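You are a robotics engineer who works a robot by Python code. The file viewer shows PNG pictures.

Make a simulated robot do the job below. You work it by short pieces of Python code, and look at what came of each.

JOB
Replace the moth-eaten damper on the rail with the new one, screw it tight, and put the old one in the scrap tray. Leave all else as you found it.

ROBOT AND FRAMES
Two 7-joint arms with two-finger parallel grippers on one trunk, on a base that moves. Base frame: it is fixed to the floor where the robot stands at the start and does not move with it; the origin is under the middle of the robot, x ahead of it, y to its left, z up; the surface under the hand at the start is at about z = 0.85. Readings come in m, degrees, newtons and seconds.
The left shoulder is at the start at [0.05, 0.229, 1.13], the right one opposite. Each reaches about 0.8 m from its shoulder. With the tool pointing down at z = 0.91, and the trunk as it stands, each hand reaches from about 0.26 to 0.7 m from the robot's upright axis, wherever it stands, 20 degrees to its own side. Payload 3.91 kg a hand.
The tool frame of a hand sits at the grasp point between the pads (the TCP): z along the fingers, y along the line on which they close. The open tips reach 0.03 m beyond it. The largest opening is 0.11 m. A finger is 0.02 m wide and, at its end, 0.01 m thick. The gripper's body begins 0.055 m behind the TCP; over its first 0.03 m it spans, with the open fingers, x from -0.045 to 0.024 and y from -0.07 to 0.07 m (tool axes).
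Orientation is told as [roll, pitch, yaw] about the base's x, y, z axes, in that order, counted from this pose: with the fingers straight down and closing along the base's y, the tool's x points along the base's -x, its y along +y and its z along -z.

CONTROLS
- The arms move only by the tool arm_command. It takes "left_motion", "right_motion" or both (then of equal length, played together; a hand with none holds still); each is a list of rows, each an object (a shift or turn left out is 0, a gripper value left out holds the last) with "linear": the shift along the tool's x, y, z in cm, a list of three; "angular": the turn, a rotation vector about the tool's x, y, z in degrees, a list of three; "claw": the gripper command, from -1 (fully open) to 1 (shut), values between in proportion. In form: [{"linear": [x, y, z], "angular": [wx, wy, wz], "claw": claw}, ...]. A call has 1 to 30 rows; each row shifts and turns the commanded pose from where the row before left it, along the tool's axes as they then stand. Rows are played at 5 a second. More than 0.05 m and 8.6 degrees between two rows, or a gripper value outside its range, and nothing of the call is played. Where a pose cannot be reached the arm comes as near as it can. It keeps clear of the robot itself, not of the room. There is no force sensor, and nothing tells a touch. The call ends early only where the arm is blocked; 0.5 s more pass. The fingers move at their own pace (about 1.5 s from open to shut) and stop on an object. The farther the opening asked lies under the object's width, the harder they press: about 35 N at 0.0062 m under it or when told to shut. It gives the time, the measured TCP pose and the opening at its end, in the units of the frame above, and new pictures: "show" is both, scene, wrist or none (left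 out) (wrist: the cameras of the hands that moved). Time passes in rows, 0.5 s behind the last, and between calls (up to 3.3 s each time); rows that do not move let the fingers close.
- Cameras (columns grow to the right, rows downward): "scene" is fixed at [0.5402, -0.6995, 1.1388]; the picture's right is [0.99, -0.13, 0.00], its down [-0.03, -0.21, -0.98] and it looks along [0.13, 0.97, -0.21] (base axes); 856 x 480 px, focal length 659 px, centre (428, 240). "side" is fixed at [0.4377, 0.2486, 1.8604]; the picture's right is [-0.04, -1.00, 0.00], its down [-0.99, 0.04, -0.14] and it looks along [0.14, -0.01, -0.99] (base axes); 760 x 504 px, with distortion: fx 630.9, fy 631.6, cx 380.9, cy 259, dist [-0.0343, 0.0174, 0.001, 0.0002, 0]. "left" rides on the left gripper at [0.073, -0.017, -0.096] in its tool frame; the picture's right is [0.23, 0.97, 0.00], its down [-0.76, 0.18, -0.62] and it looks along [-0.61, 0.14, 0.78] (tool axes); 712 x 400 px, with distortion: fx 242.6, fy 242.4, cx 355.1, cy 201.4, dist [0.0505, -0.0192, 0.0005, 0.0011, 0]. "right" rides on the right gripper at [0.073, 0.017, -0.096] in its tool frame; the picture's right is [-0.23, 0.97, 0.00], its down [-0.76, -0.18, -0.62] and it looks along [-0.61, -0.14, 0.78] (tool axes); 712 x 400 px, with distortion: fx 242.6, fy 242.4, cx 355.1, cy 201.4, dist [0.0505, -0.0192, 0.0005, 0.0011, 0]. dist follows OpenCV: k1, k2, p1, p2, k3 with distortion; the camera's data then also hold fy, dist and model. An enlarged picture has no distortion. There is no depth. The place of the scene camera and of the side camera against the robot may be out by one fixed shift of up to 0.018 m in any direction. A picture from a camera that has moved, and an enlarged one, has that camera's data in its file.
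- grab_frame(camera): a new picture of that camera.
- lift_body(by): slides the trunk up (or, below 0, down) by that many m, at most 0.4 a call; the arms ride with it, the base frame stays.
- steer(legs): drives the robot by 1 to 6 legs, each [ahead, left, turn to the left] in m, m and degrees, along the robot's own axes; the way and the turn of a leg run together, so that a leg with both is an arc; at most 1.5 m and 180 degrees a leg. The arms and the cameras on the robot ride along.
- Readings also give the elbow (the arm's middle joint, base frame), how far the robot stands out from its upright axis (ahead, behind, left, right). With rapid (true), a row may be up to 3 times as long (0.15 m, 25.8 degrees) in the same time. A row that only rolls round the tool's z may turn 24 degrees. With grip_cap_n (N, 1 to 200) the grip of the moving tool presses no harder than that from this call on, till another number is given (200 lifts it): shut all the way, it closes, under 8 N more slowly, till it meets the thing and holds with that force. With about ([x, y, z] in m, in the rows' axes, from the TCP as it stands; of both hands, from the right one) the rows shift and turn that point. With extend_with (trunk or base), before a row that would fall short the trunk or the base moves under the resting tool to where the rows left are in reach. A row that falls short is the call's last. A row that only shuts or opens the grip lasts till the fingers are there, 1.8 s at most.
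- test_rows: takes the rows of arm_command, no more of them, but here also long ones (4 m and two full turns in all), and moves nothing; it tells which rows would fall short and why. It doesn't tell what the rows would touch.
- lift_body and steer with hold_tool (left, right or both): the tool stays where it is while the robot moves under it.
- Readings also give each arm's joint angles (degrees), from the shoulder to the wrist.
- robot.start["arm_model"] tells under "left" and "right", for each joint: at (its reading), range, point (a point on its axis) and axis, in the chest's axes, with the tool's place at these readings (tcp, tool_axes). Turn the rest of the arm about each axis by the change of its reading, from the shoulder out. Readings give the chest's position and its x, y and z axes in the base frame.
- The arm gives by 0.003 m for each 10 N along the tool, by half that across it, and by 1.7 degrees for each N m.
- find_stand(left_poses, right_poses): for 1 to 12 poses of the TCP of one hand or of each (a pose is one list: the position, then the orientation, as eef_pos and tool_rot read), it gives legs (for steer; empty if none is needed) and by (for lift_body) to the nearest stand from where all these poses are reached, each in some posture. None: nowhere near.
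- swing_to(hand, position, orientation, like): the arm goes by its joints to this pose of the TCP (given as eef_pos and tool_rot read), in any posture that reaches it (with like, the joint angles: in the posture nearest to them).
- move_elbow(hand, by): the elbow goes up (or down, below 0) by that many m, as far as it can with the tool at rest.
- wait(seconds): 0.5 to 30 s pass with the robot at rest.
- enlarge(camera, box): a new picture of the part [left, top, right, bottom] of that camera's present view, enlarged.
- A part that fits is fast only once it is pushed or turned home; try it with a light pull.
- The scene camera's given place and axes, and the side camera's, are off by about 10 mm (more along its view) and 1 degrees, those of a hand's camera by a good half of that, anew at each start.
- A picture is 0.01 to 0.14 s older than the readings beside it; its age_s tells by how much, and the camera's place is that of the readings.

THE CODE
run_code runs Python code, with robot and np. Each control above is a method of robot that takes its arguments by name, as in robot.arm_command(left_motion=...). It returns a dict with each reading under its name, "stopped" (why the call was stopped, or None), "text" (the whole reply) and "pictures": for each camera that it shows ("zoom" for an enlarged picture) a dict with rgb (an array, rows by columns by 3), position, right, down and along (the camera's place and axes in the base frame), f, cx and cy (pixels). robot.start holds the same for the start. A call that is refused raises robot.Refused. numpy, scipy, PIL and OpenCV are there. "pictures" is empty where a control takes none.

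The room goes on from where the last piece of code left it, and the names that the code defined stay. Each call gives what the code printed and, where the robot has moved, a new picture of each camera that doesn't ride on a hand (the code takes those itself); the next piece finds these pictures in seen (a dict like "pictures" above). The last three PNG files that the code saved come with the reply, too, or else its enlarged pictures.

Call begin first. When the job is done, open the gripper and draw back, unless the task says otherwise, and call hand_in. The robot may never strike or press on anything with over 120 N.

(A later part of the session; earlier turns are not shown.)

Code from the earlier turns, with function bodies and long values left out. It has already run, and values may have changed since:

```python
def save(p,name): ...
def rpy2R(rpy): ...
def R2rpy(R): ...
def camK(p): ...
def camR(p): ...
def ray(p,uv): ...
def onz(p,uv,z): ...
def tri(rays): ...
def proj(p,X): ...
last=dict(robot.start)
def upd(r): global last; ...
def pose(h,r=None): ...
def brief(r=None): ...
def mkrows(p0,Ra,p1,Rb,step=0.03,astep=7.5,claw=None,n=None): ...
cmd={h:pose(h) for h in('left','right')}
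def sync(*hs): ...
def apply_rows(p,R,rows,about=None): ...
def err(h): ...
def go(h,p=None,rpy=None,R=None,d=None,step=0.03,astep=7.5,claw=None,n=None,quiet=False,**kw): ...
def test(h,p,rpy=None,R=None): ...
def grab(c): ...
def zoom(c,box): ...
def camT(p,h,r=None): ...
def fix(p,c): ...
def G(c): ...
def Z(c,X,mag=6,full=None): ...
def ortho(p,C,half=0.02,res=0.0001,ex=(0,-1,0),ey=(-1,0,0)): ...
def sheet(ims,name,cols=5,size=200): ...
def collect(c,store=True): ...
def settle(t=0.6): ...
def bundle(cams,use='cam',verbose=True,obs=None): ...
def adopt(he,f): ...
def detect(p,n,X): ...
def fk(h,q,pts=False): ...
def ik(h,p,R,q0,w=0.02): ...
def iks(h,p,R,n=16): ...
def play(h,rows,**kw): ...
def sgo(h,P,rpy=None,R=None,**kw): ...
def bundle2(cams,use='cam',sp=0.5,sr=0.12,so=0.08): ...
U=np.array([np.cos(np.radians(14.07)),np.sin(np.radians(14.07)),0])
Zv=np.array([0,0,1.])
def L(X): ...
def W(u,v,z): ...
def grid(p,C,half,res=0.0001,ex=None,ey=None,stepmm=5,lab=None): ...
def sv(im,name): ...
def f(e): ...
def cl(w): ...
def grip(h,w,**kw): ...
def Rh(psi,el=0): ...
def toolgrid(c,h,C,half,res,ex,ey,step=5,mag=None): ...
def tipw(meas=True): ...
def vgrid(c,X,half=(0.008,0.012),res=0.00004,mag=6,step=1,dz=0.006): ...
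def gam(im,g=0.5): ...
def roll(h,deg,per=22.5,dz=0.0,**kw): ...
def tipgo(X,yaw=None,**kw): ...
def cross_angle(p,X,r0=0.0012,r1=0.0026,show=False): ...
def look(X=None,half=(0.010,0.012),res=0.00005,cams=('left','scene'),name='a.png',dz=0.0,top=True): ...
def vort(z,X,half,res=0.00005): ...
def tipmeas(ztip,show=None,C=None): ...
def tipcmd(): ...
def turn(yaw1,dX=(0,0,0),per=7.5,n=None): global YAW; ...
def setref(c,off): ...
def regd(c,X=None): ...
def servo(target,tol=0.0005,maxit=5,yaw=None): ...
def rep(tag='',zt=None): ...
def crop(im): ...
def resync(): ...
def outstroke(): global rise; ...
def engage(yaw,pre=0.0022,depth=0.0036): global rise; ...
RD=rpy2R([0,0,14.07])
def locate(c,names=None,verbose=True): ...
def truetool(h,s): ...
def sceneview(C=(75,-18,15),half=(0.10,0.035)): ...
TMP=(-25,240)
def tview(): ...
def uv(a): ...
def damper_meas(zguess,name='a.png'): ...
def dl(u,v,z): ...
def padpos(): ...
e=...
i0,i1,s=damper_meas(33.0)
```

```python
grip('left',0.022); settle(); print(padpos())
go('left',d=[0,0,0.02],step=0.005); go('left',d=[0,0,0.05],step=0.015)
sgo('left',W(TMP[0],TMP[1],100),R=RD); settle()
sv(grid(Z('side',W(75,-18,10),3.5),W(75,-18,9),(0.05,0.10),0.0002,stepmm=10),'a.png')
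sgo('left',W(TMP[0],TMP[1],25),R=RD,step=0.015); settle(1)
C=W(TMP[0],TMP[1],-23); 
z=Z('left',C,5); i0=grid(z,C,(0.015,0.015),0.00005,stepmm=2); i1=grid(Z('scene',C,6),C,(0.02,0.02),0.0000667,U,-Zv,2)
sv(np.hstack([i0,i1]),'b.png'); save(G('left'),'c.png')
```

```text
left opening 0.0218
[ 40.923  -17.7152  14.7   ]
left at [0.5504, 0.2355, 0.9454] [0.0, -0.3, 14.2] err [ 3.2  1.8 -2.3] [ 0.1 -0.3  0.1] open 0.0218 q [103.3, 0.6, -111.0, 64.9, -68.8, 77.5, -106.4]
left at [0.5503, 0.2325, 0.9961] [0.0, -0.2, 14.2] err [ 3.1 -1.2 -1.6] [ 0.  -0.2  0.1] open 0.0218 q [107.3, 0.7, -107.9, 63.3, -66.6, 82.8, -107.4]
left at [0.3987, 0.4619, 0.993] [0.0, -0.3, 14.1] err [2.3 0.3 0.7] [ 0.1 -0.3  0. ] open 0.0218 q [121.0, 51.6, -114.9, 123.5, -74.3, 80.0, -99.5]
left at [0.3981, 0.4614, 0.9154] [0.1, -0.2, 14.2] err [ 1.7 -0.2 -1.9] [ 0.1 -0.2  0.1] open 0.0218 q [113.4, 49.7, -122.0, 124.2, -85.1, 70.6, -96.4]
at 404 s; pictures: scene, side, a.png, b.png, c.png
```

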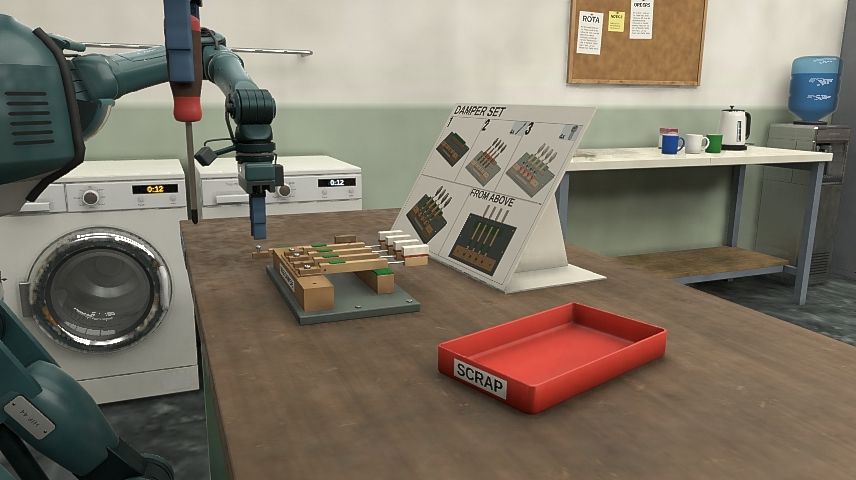

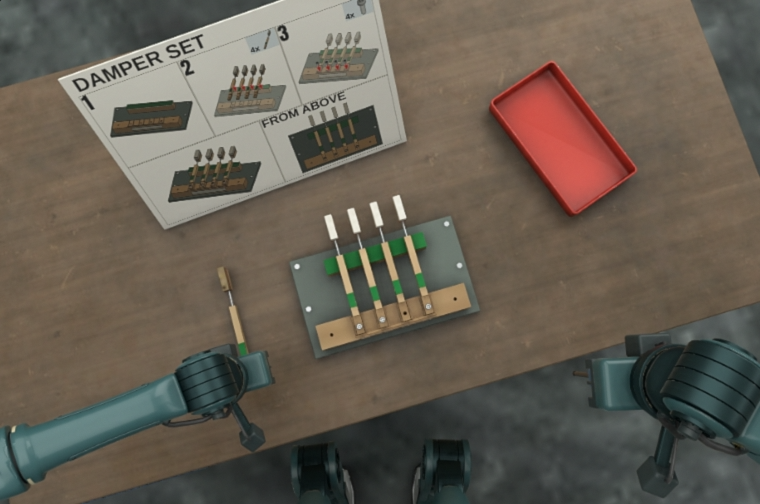

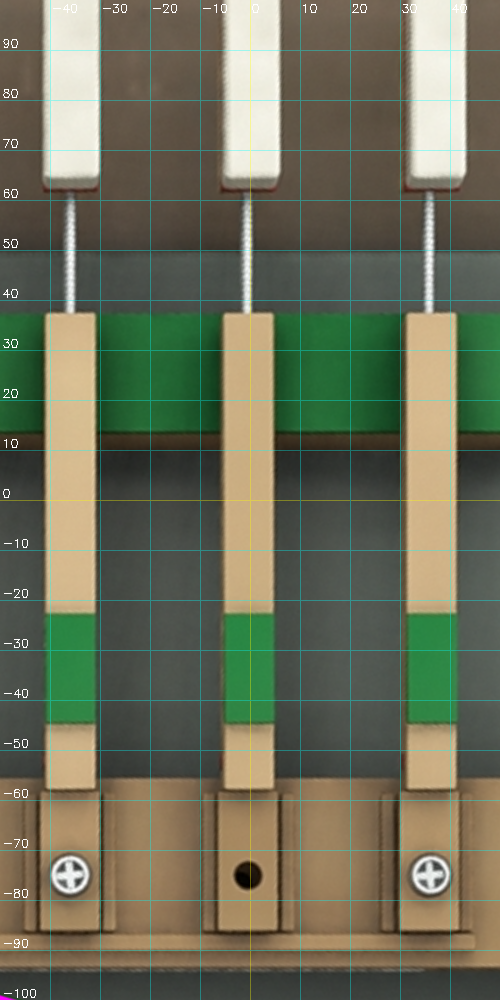

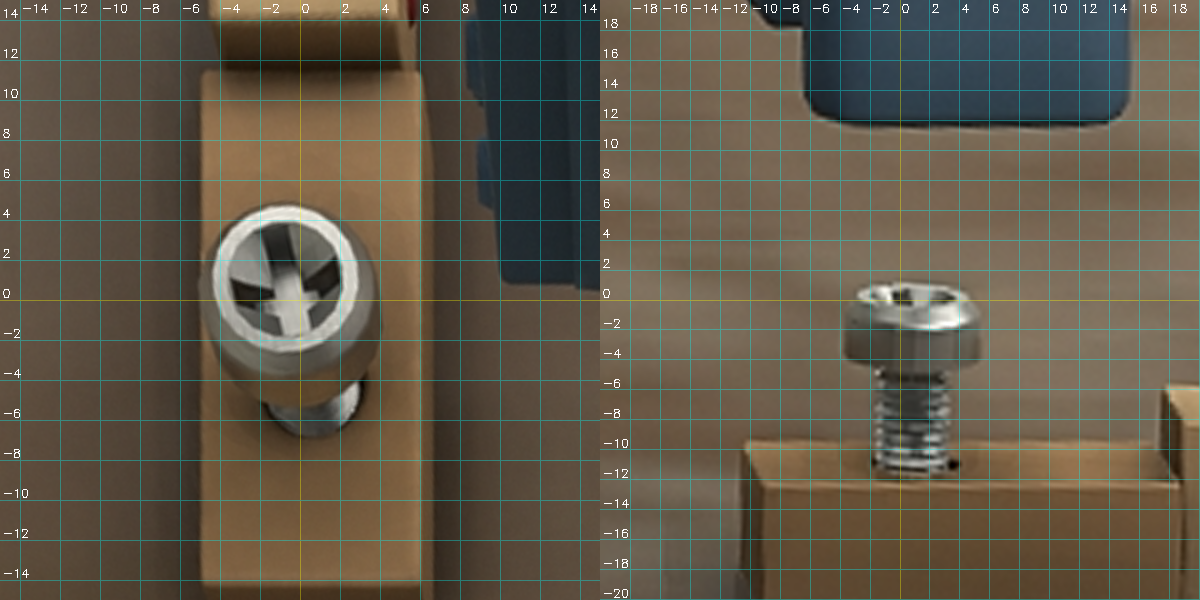

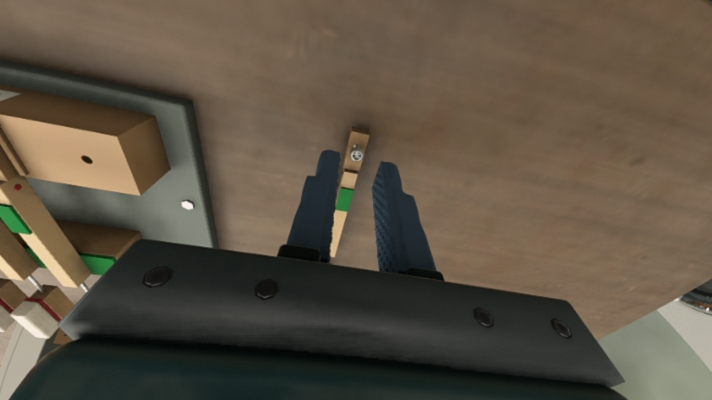

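```python
pt,Rt=truetool('left',np.zeros(3)); print(L(pt),L(cmd['left'][0]))
scw=np.array([TMP[0]+1.1,TMP[1]+0.7]); d=scw-L(pt)[:2]; print(d)
go('left',d=dl(d[0],d[1],-12),n=5); settle()
def two(C,name,half=0.015):
    z=Z('left',C,5); i0=grid(z,C,(half,half),half/300,stepmm=2); i1=grid(Z('scene',C,6),C,(0.02,0.02),0.0000667,U,-Zv,2)
    sv(np.hstack([i0,i1[:600,:600]]),name); print('tool by camera',L(truetool('left',np.zeros(3))[0]))
two(C,'a.png')
go('left',d=dl(0,0,-10.3),n=5); settle()
two(C,'b.png')
```

```text
[-23.0745 240.7168  22.1849] [-25. 240.  25.]
[-0.8255 -0.0168]
left at [0.3989, 0.462, 0.9044] [0.1, -0.2, 14.2] err [ 3.3  0.6 -0.9] [ 0.1 -0.2  0.1] open 0.0218 q [111.9, 49.5, -122.5, 124.1, -86.7, 69.5, -95.8]
tool by camera [-24.372  240.7282  11.3442]
left at [0.3976, 0.4618, 0.8941] [0.1, -0.2, 14.2] err [ 2.   0.4 -0.9] [ 0.1 -0.2  0.1] open 0.0218 q [110.4, 49.3, -123.2, 123.8, -88.5, 68.4, -95.4]
tool by camera [-24.3841 240.3303  -0.0301]
at 408 s; pictures: scene, side, a.png, b.png
```

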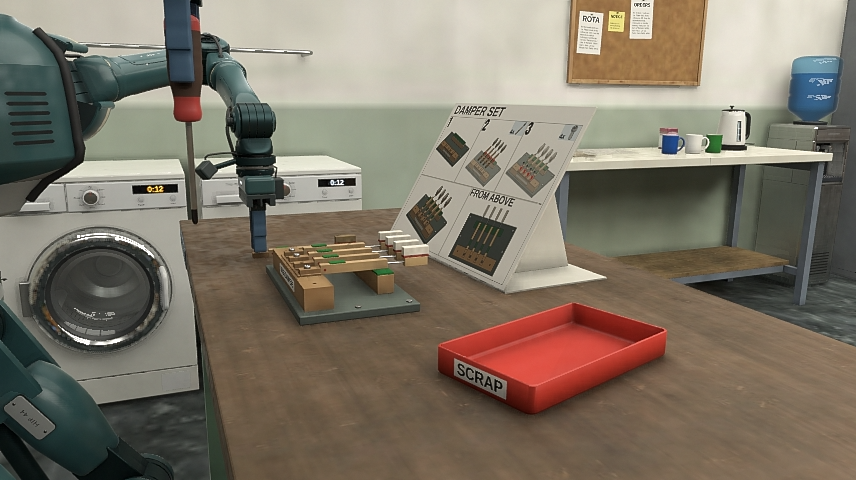

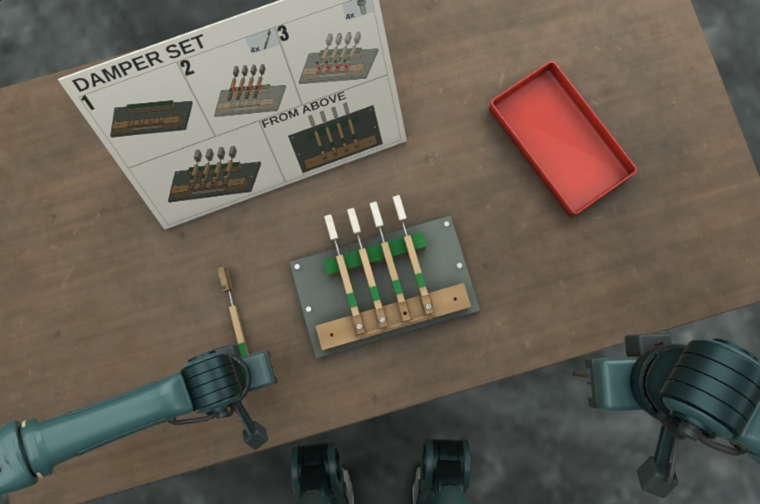

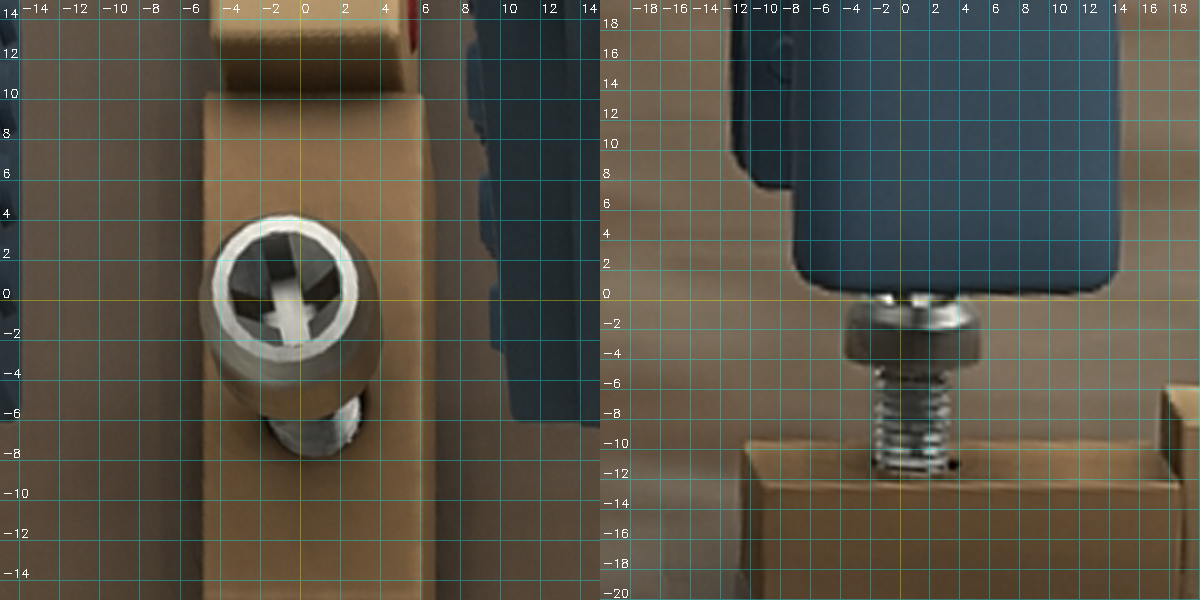

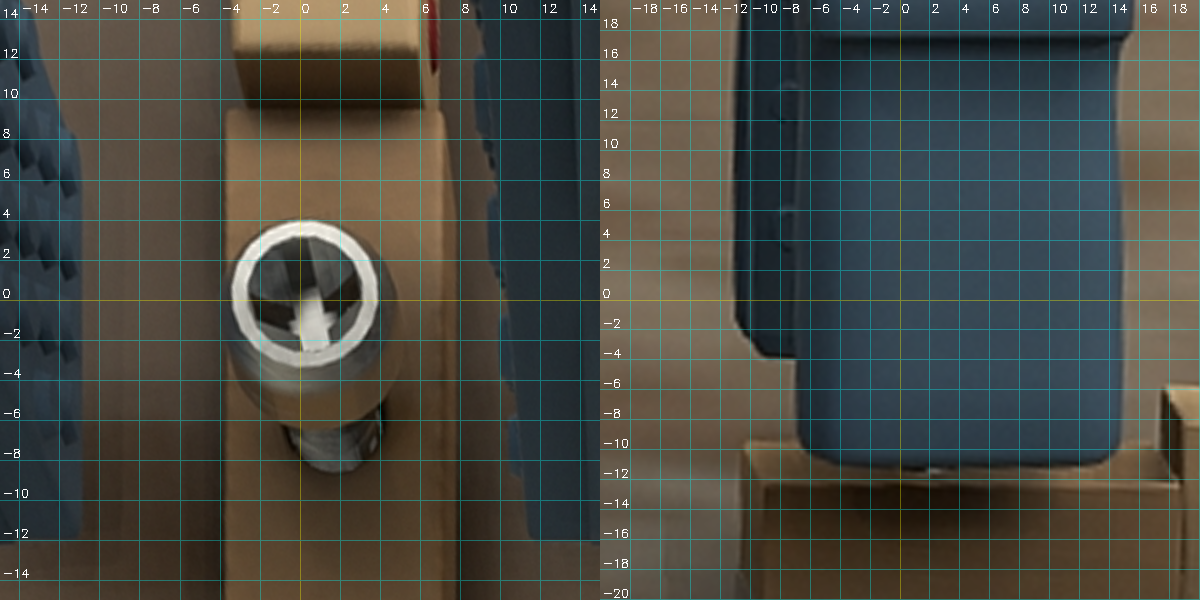

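```python
go('left',d=dl(0,-0.4,0),n=2)
grip('left',0.0,grip_cap_n=15); settle(1); print(last['left_opening'])
two(C,'a.png')
go('left',d=dl(0,0,6),n=6); settle()
two(C+[0,0,0.003],'b.png')
```

```text
left at [0.3977, 0.4606, 0.8924] [0.1, -0.2, 14.2] err [ 2.  -0.4 -2.6] [ 0.1 -0.2  0.1] open 0.0218 q [110.3, 49.1, -123.1, 123.8, -88.5, 68.4, -95.2]
left opening 0.0081
0.0081
tool by camera [-24.1481 239.2074  -0.2063]
left at [0.3978, 0.4621, 0.8979] [0.1, -0.2, 14.2] err [ 2.1  1.1 -3.1] [ 0.1 -0.2  0.1] open 0.0081 q [111.0, 49.5, -122.7, 123.9, -87.7, 69.1, -95.7]
tool by camera [-22.8977 239.2804   5.7831]
at 412 s; pictures: scene, side, a.png, b.png
```

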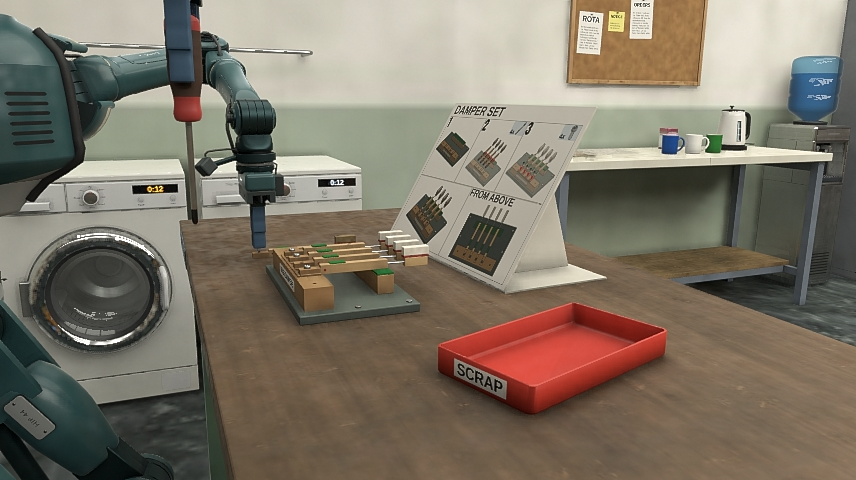

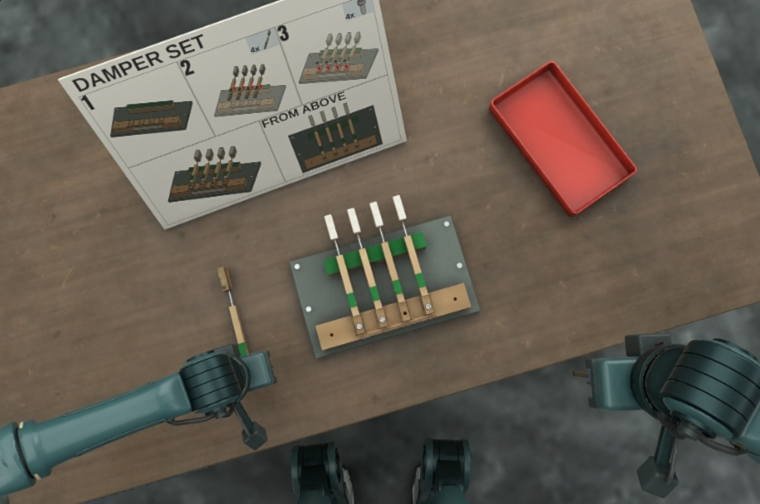

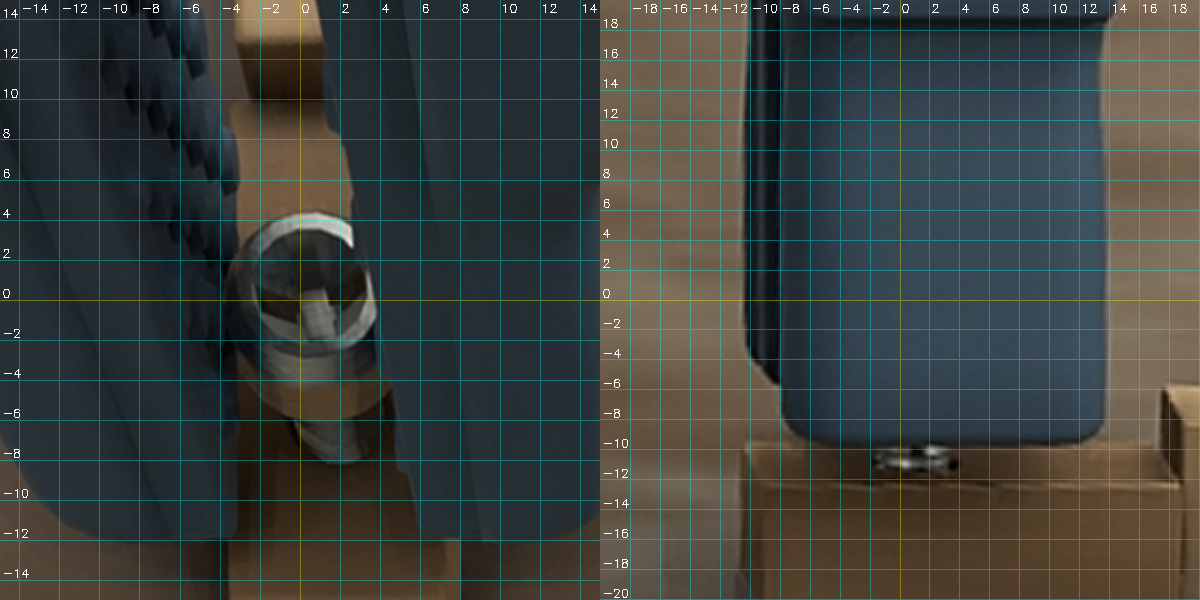

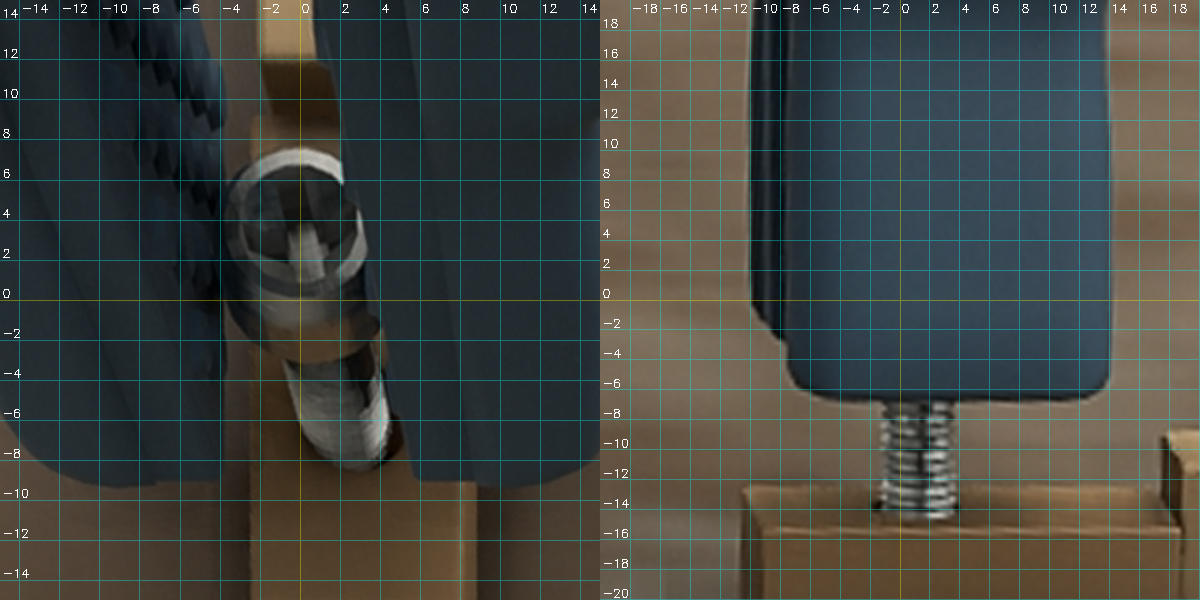

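```python
go('left',d=dl(0,0,8),n=6); go('left',d=dl(0,0,75),step=0.015)
sgo('left',W(-1.2,-18,95),R=RD,step=0.02)
sgo('left',W(-1.2,-18,58),R=RD,step=0.01); settle(1)
HOLE=W(0.1,-17.7,8.7)
def screwview(name='a.png'):
    s=locate('left',['H1','H2','B2','B4','G1','G2','G4']); pt,Rt=truetool('left',s); l=L(pt); print('true TCP',l,R2rpy(Rt))
    zt=l[2]-42.0; print('tip z by model',zt)
    z=Z('left',HOLE+[0,0,0.004],6); z['position']=z['position']+s
    i0=gam(grid(z,W(0.1,-17.7,max(zt,8.7)),(0.008,0.012),0.00004,stepmm=1),0.7)
    i1=gam(grid(Z('scene',HOLE,6),HOLE+[0,0,0.006],(0.012,0.012),0.00004,U,-Zv,1),0.7)
    sv(np.hstack([i0,i1]),name); return l
screwview()
```

```text
left at [0.3989, 0.461, 0.9062] [0.0, -0.3, 14.2] err [ 3.2  0.  -2.8] [ 0.1 -0.3  0.1] open 0.0081 q [111.8, 49.7, -122.0, 124.1, -86.6, 70.0, -96.0]
left at [0.3964, 0.4622, 0.981] [0.1, -0.2, 14.2] err [ 0.7  1.2 -3. ] [ 0.1 -0.2  0.1] open 0.0081 q [120.3, 51.5, -116.4, 124.1, -75.8, 78.4, -98.9]
left at [0.4849, 0.2185, 0.9866] [0.2, 0.0, 14.2] err [ 2.7  1.4 -0.7] [0.2 0.  0.1] open 0.0081 q [109.8, 3.1, -107.6, 80.1, -67.2, 78.4, -94.3]
left at [0.4834, 0.2179, 0.9495] [0.1, -0.1, 14.2] err [ 1.2  0.8 -0.8] [ 0.1 -0.1  0.1] open 0.0081 q [106.4, 2.8, -109.8, 81.1, -70.3, 74.7, -93.0]
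left shift uvz [ 0.37 -0.44  0.48] [('H1', np.float64(0.02)), ('H2', np.float64(0.05)), ('B2', np.float64(0.08)), ('B4', np.float64(0.09)), ('G1', np.float64(0.05)), ('G4', np.float64(0.05))]
true TCP [  0.8707 -17.8205  56.1336] [ 0.1358 -0.1219 14.24  ]
tip z by model 14.133566318621654
at 420 s; pictures: scene, side, a.png
```

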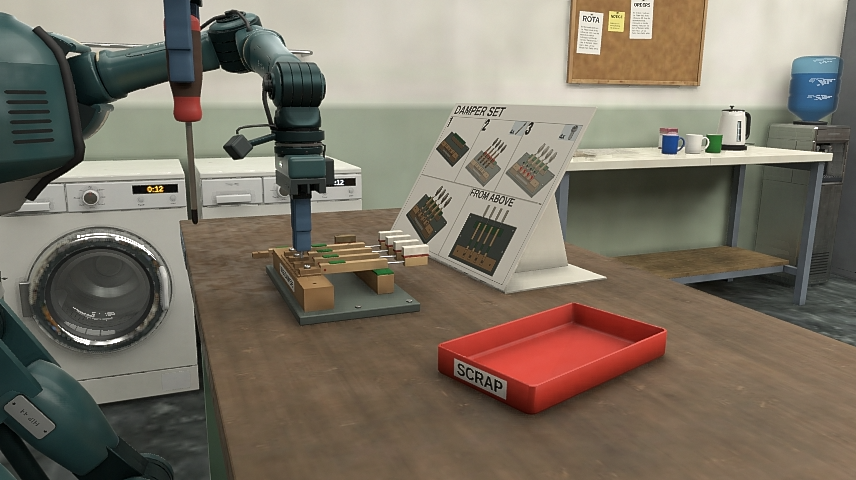

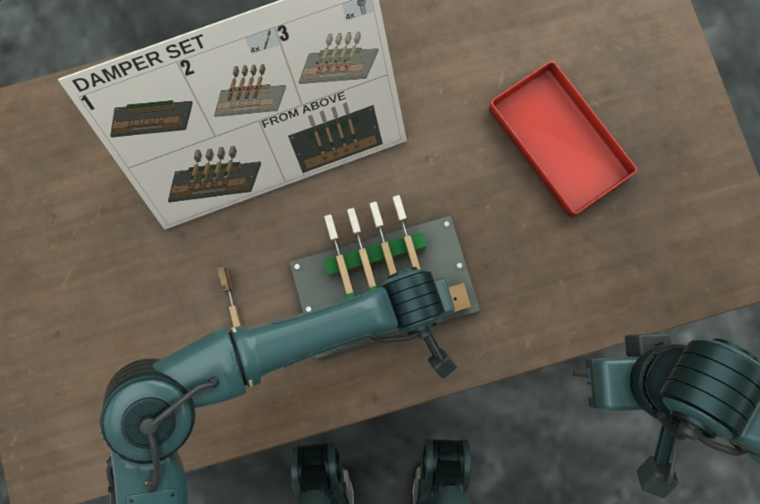

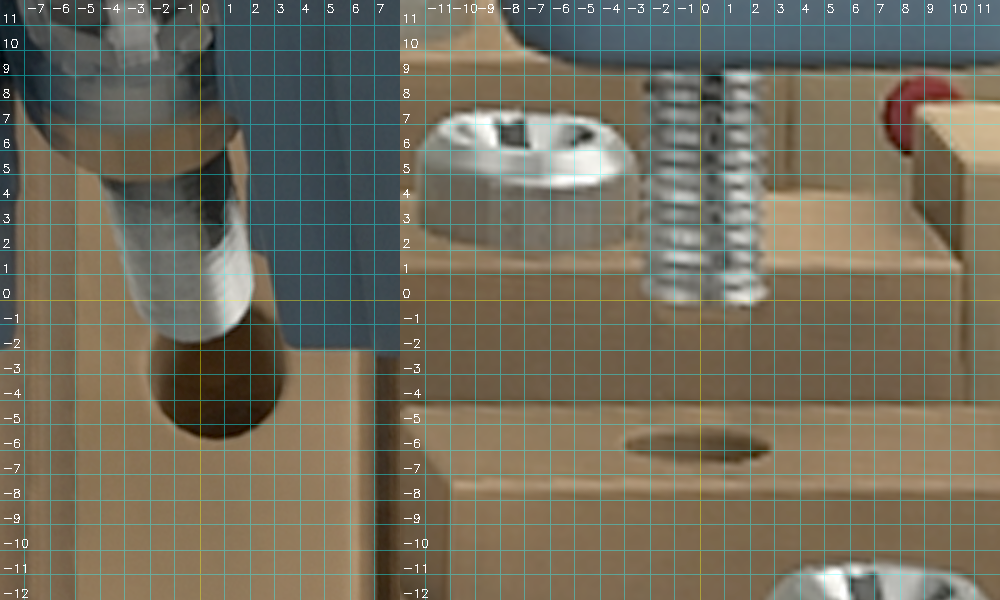

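```python
go('left',d=dl(-0.4,-0.3,-4.6),n=5); settle(); l=screwview()
```

```text
left at [0.4831, 0.2175, 0.9437] [0.1, -0.1, 14.2] err [ 1.2  0.8 -2. ] [ 0.1 -0.1  0.1] open 0.0081 q [106.0, 2.6, -110.0, 81.0, -70.6, 74.4, -92.9]
left shift uvz [ 0.19  0.11 -0.17] [('H1', np.float64(0.14)), ('H2', np.float64(0.05)), ('B2', np.float64(0.07)), ('B4', np.float64(0.2)), ('G1', np.float64(0.09)), ('G4', np.float64(0.04))]
true TCP [  0.4964 -18.6712  52.0163] [ 0.1332 -0.0691 14.1717]
tip z by model 10.016263625724868
at 422 s; pictures: scene, side, a.png
```

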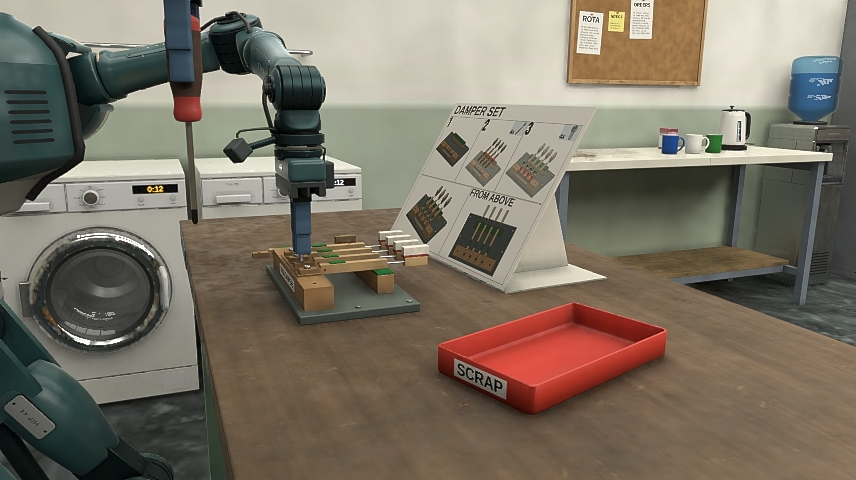

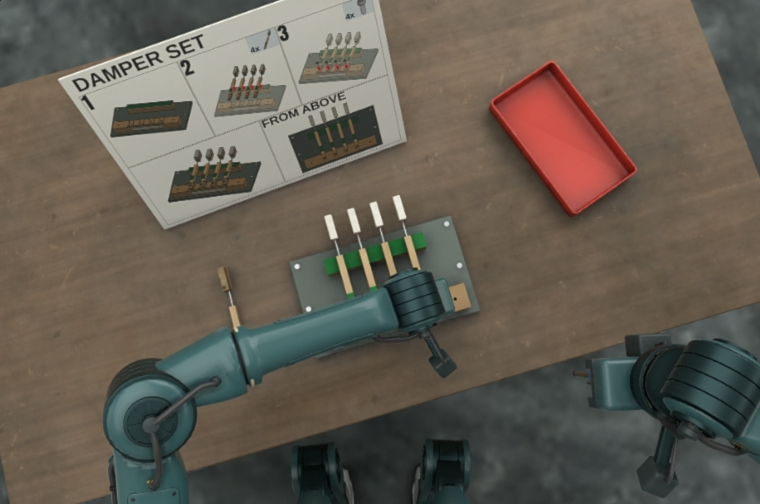

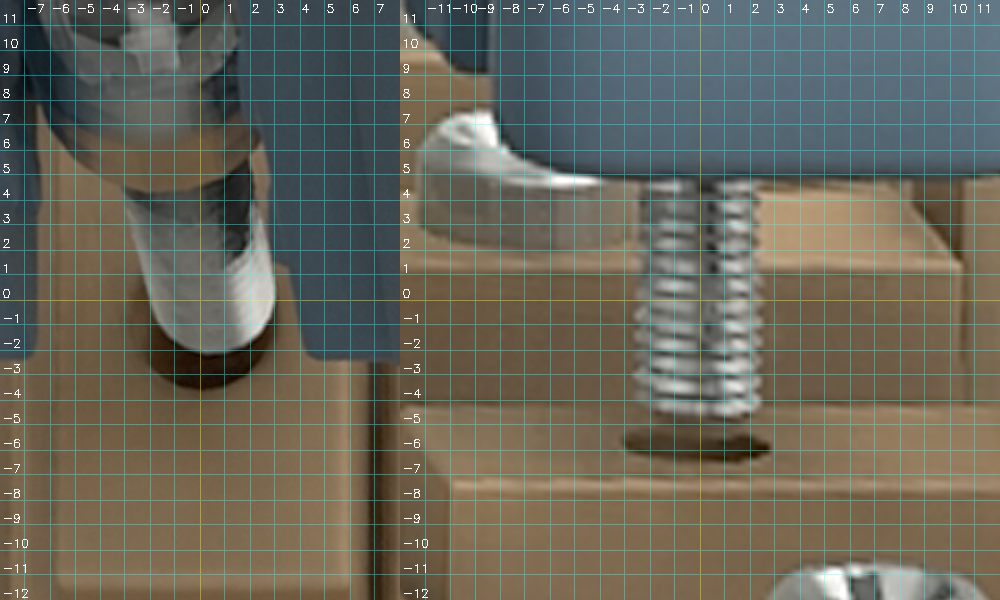

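```python
go('left',d=dl(0,0.4,-0.7),n=3); settle(); l=screwview('a.png')
if abs(l[1]+18.17)<0.35 and abs(l[0]-0.45)<0.35:
    go('left',d=dl(0,0,-2.2),n=5); settle(); l=screwview('b.png')
```

```text
left at [0.4845, 0.2169, 0.9436] [0.0, -0.1, 14.2] err [ 2.7 -0.2 -1.4] [ 0.  -0.1  0.1] open 0.0081 q [105.9, 2.6, -110.0, 81.0, -70.7, 74.3, -92.9]
left shift uvz [ 0.24 -0.46  0.02] [('H1', np.float64(0.13)), ('H2', np.float64(0.08)), ('B2', np.float64(0.08)), ('B4', np.float64(0.17)), ('G1', np.float64(0.07)), ('G4', np.float64(0.01))]
true TCP [  0.4878 -18.6022  51.0307] [ 0.0865 -0.1019 14.1443]
tip z by model 9.030667172078935
at 423 s; pictures: scene, side, a.png
```

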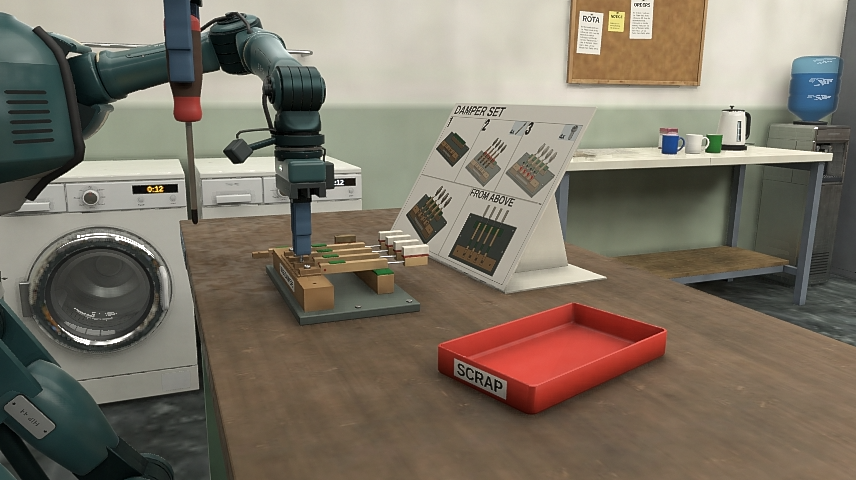

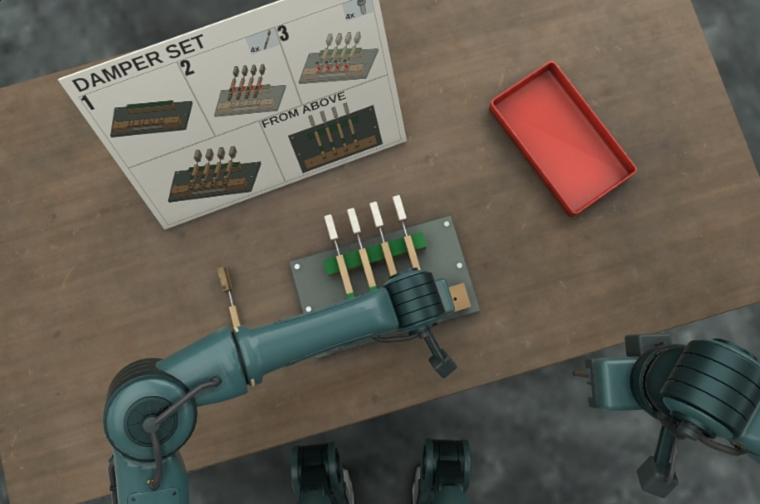

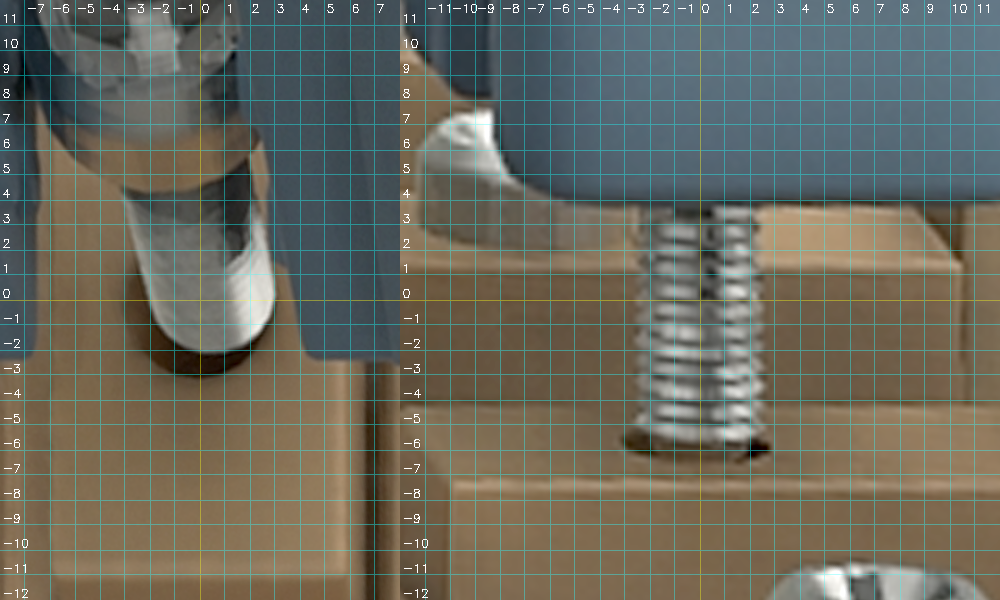

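```python
for k in range(4):
    go('left',d=dl(0.5*(0.4-l[0]),0.7*(-18.17-l[1]),0),n=2,quiet=True); settle(); l=screwview('a.png')
    if abs(l[1]+18.17)<0.33 and abs(l[0]-0.4)<0.33:
        go('left',d=dl(0,0,-2.0),n=5); settle(); l=screwview('b.png'); break
```

```text
left shift uvz [ 1.49 -0.22  0.18] [('H1', np.float64(0.14)), ('H2', np.float64(0.07)), ('B2', np.float64(0.12)), ('B4', np.float64(0.24)), ('G1', np.float64(0.13)), ('G4', np.float64(0.08))]
true TCP [ -0.0546 -18.1415  50.7936] [ 0.1731 -0.0813 14.1864]
tip z by model 8.793626145731906
left shift uvz [-0.13  0.73  0.33] [('H1', np.float64(0.14)), ('H2', np.float64(0.02)), ('B2', np.float64(0.03)), ('B4', np.float64(0.22)), ('G1', np.float64(0.1)), ('G4', np.float64(0.02))]
true TCP [  0.9759 -18.059   50.7191] [ 0.131   0.0039 14.1871]
tip z by model 8.719123822680736
left shift uvz [-0.12  0.73  0.27] [('H1', np.float64(0.14)), ('H2', np.float64(0.02)), ('B2', np.float64(0.05)), ('B4', np.float64(0.21)), ('G1', np.float64(0.09)), ('G4', np.float64(0.03))]
true TCP [  0.9972 -18.0617  50.7721] [ 0.1277 -0.0024 14.1899]
tip z by model 8.772080866735124
left shift uvz [0.53 0.15 1.27] [('H1', np.float64(0.01)), ('H2', np.float64(0.05)), ('B2', np.float64(0.09)), ('B4', np.float64(0.03)), ('G1', np.float64(0.02)), ('G4', np.float64(0.08))]
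true TCP [ -0.0026 -17.5353  51.7884] [ 0.0171 -0.1199 14.1967]
tip z by model 9.78844677877936
at 428 s; pictures: scene, side, a.png
```

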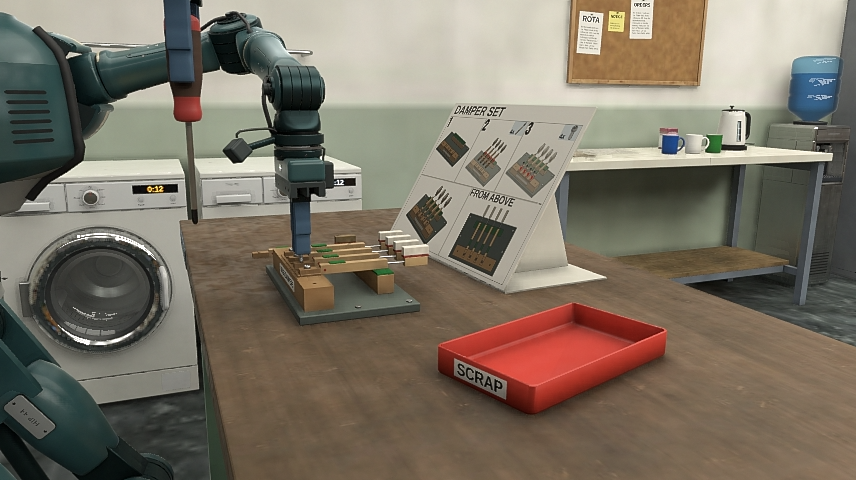

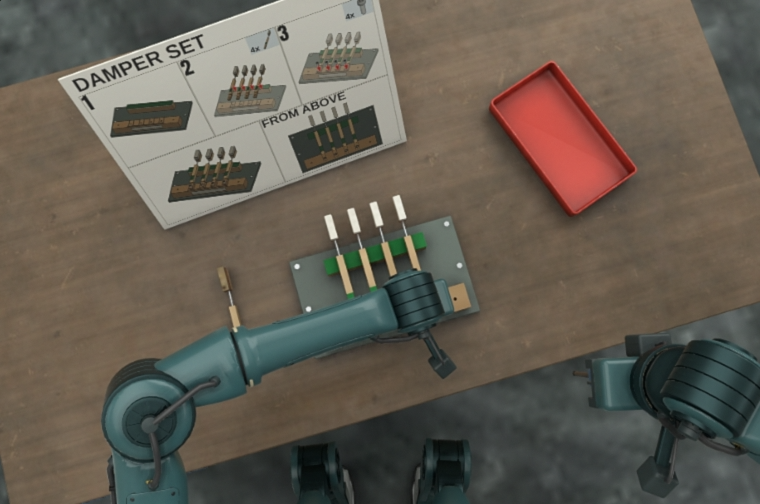

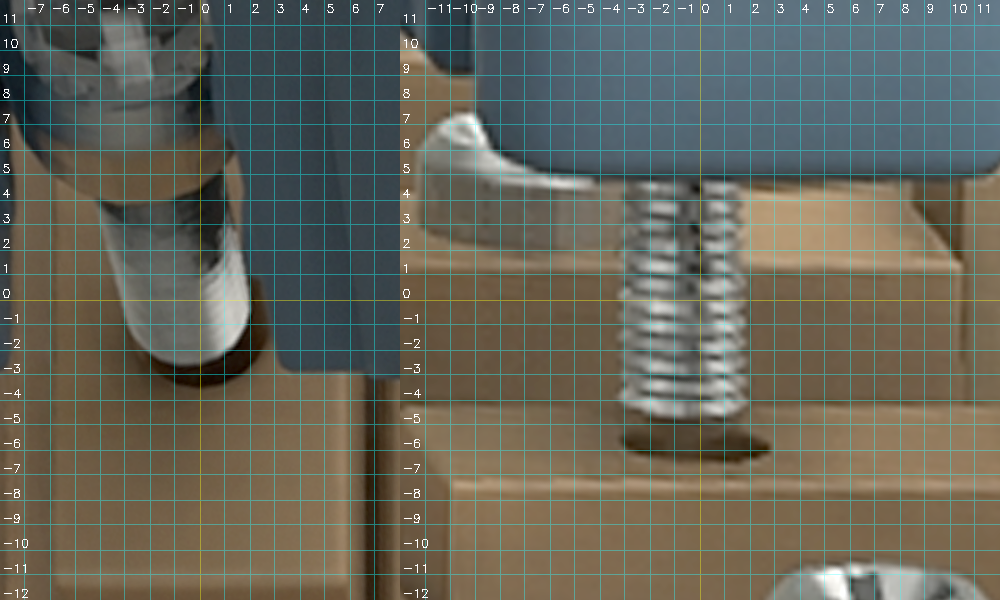

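```python
go('left',d=dl(0.25,-0.4,-1.8),n=5); settle(); l=screwview('a.png')
```

```text
left at [0.4845, 0.2173, 0.9421] [0.1, -0.1, 14.2] err [ 2.8  0.5 -1.1] [ 0.1 -0.1  0.1] open 0.0081 q [105.7, 2.6, -110.1, 81.0, -70.9, 74.2, -92.9]
left shift uvz [1.6 0.6 0.1] [('H1', np.float64(0.08)), ('H2', np.float64(0.12)), ('B2', np.float64(0.14)), ('B4', np.float64(0.1)), ('G1', np.float64(0.05)), ('G4', np.float64(0.07))]
true TCP [  0.953  -18.2185  48.8891] [ 0.1183 -0.1539 14.2771]
tip z by model 6.889118300652015
at 430 s; pictures: scene, side, a.png
```

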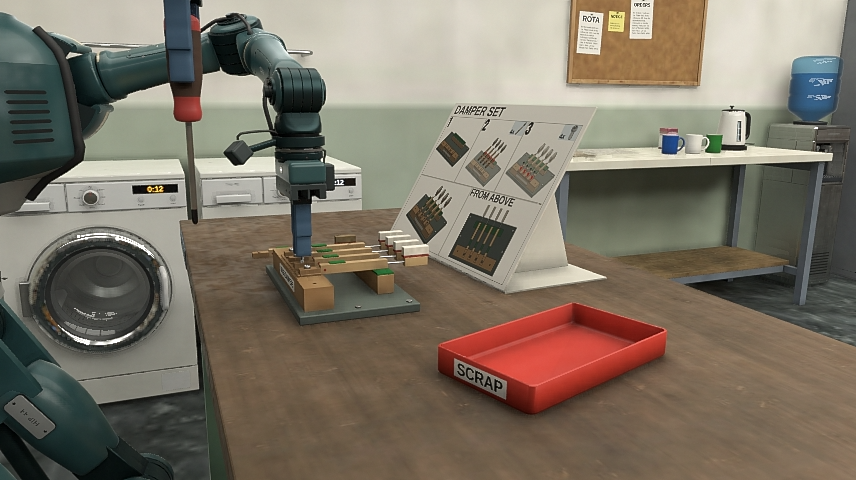

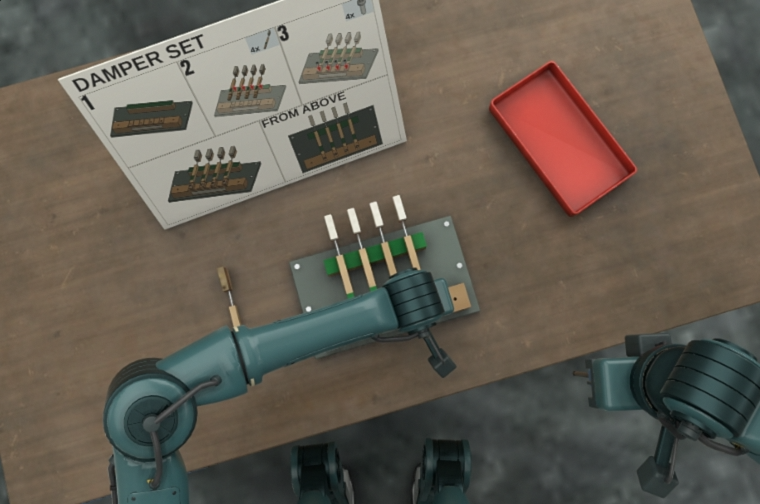

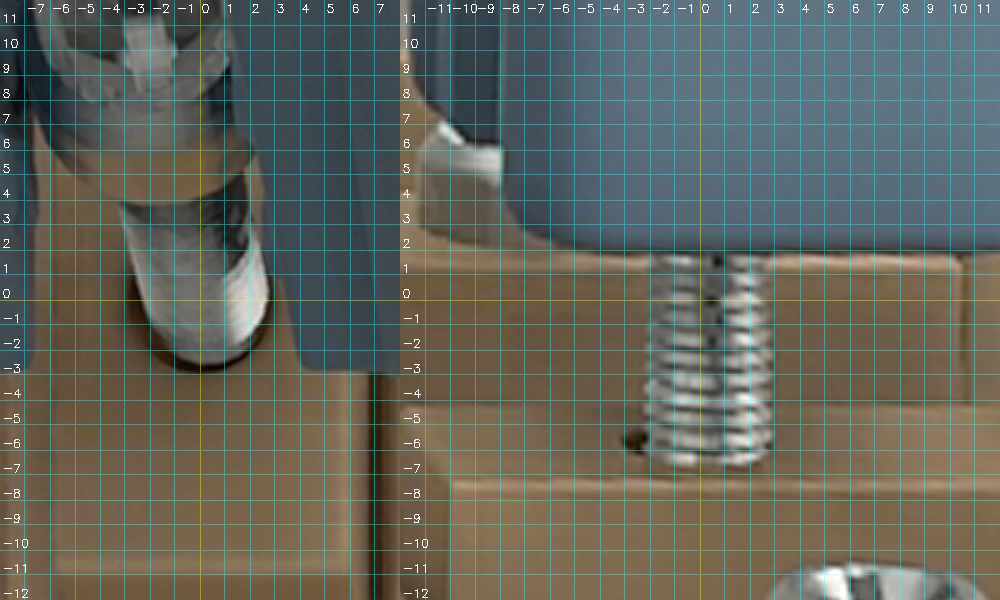

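```python
go('left',d=dl(-0.3,-0.15,-3.3),n=6); settle(); l=screwview('a.png')
go('left',d=dl(0,0,-(l[2]-42.2)),n=6); settle(); l=screwview('b.png'); print(padpos())
```

```text
left at [0.4827, 0.217, 0.9383] [0.1, -0.1, 14.2] err [ 1.2  0.4 -1.6] [ 0.1 -0.1  0.1] open 0.0081 q [105.4, 2.5, -110.3, 81.1, -71.2, 73.9, -92.7]
left shift uvz [ 0.43  0.95 -0.45] [('H1', np.float64(0.01)), ('H2', np.float64(0.09)), ('B2', np.float64(0.1)), ('B4', np.float64(0.04)), ('G1', np.float64(0.02)), ('G4', np.float64(0.06))]
true TCP [  0.1184 -18.4266  46.3587] [ 0.0694 -0.098  14.2272]
tip z by model 4.3586893282559345
left at [0.4839, 0.2181, 0.9342] [0.1, -0.2, 14.2] err [ 2.4  1.5 -1.6] [ 0.1 -0.2  0.1] open 0.0081 q [105.0, 2.4, -110.6, 81.1, -71.6, 73.5, -92.5]
left shift uvz [ 0.44 -0.84  1.25] [('H1', np.float64(0.22)), ('H2', np.float64(0.16)), ('B2', np.float64(0.2)), ('B4', np.float64(0.29)), ('G1', np.float64(0.12)), ('G4', np.float64(0.07))]
true TCP [  0.1377 -18.2592  41.6546] [ 0.1476 -0.1543 14.1001]
tip z by model -0.345431020278248
Traceback (most recent call last):
  File "code70", line 3, in <module>
    go('left',d=dl(0,0,-(l[2]-42.2)),n=6); settle(); l=screwview('b.png'); print(padpos())
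                                                                                 ~~~~~~^^
  File "code59", line 4, in padpos
    z2=Z('left',W(41,-18,14.7),5); z2['position']=z2['position']+s; X,_,a=detect(z2,'G',W(41,-18,14.7)); return L(X)
                                                                                                                ~^^^
  File "code18", line 5, in L
    def L(X): return np.array([(X-O)@U,(X-O)@V,(X-O)[2]])*1000
                                ~^~
TypeError: unsupported operand type(s) for -: 'NoneType' and 'float'
at 434 s; pictures: scene, side, a.png, b.png
```

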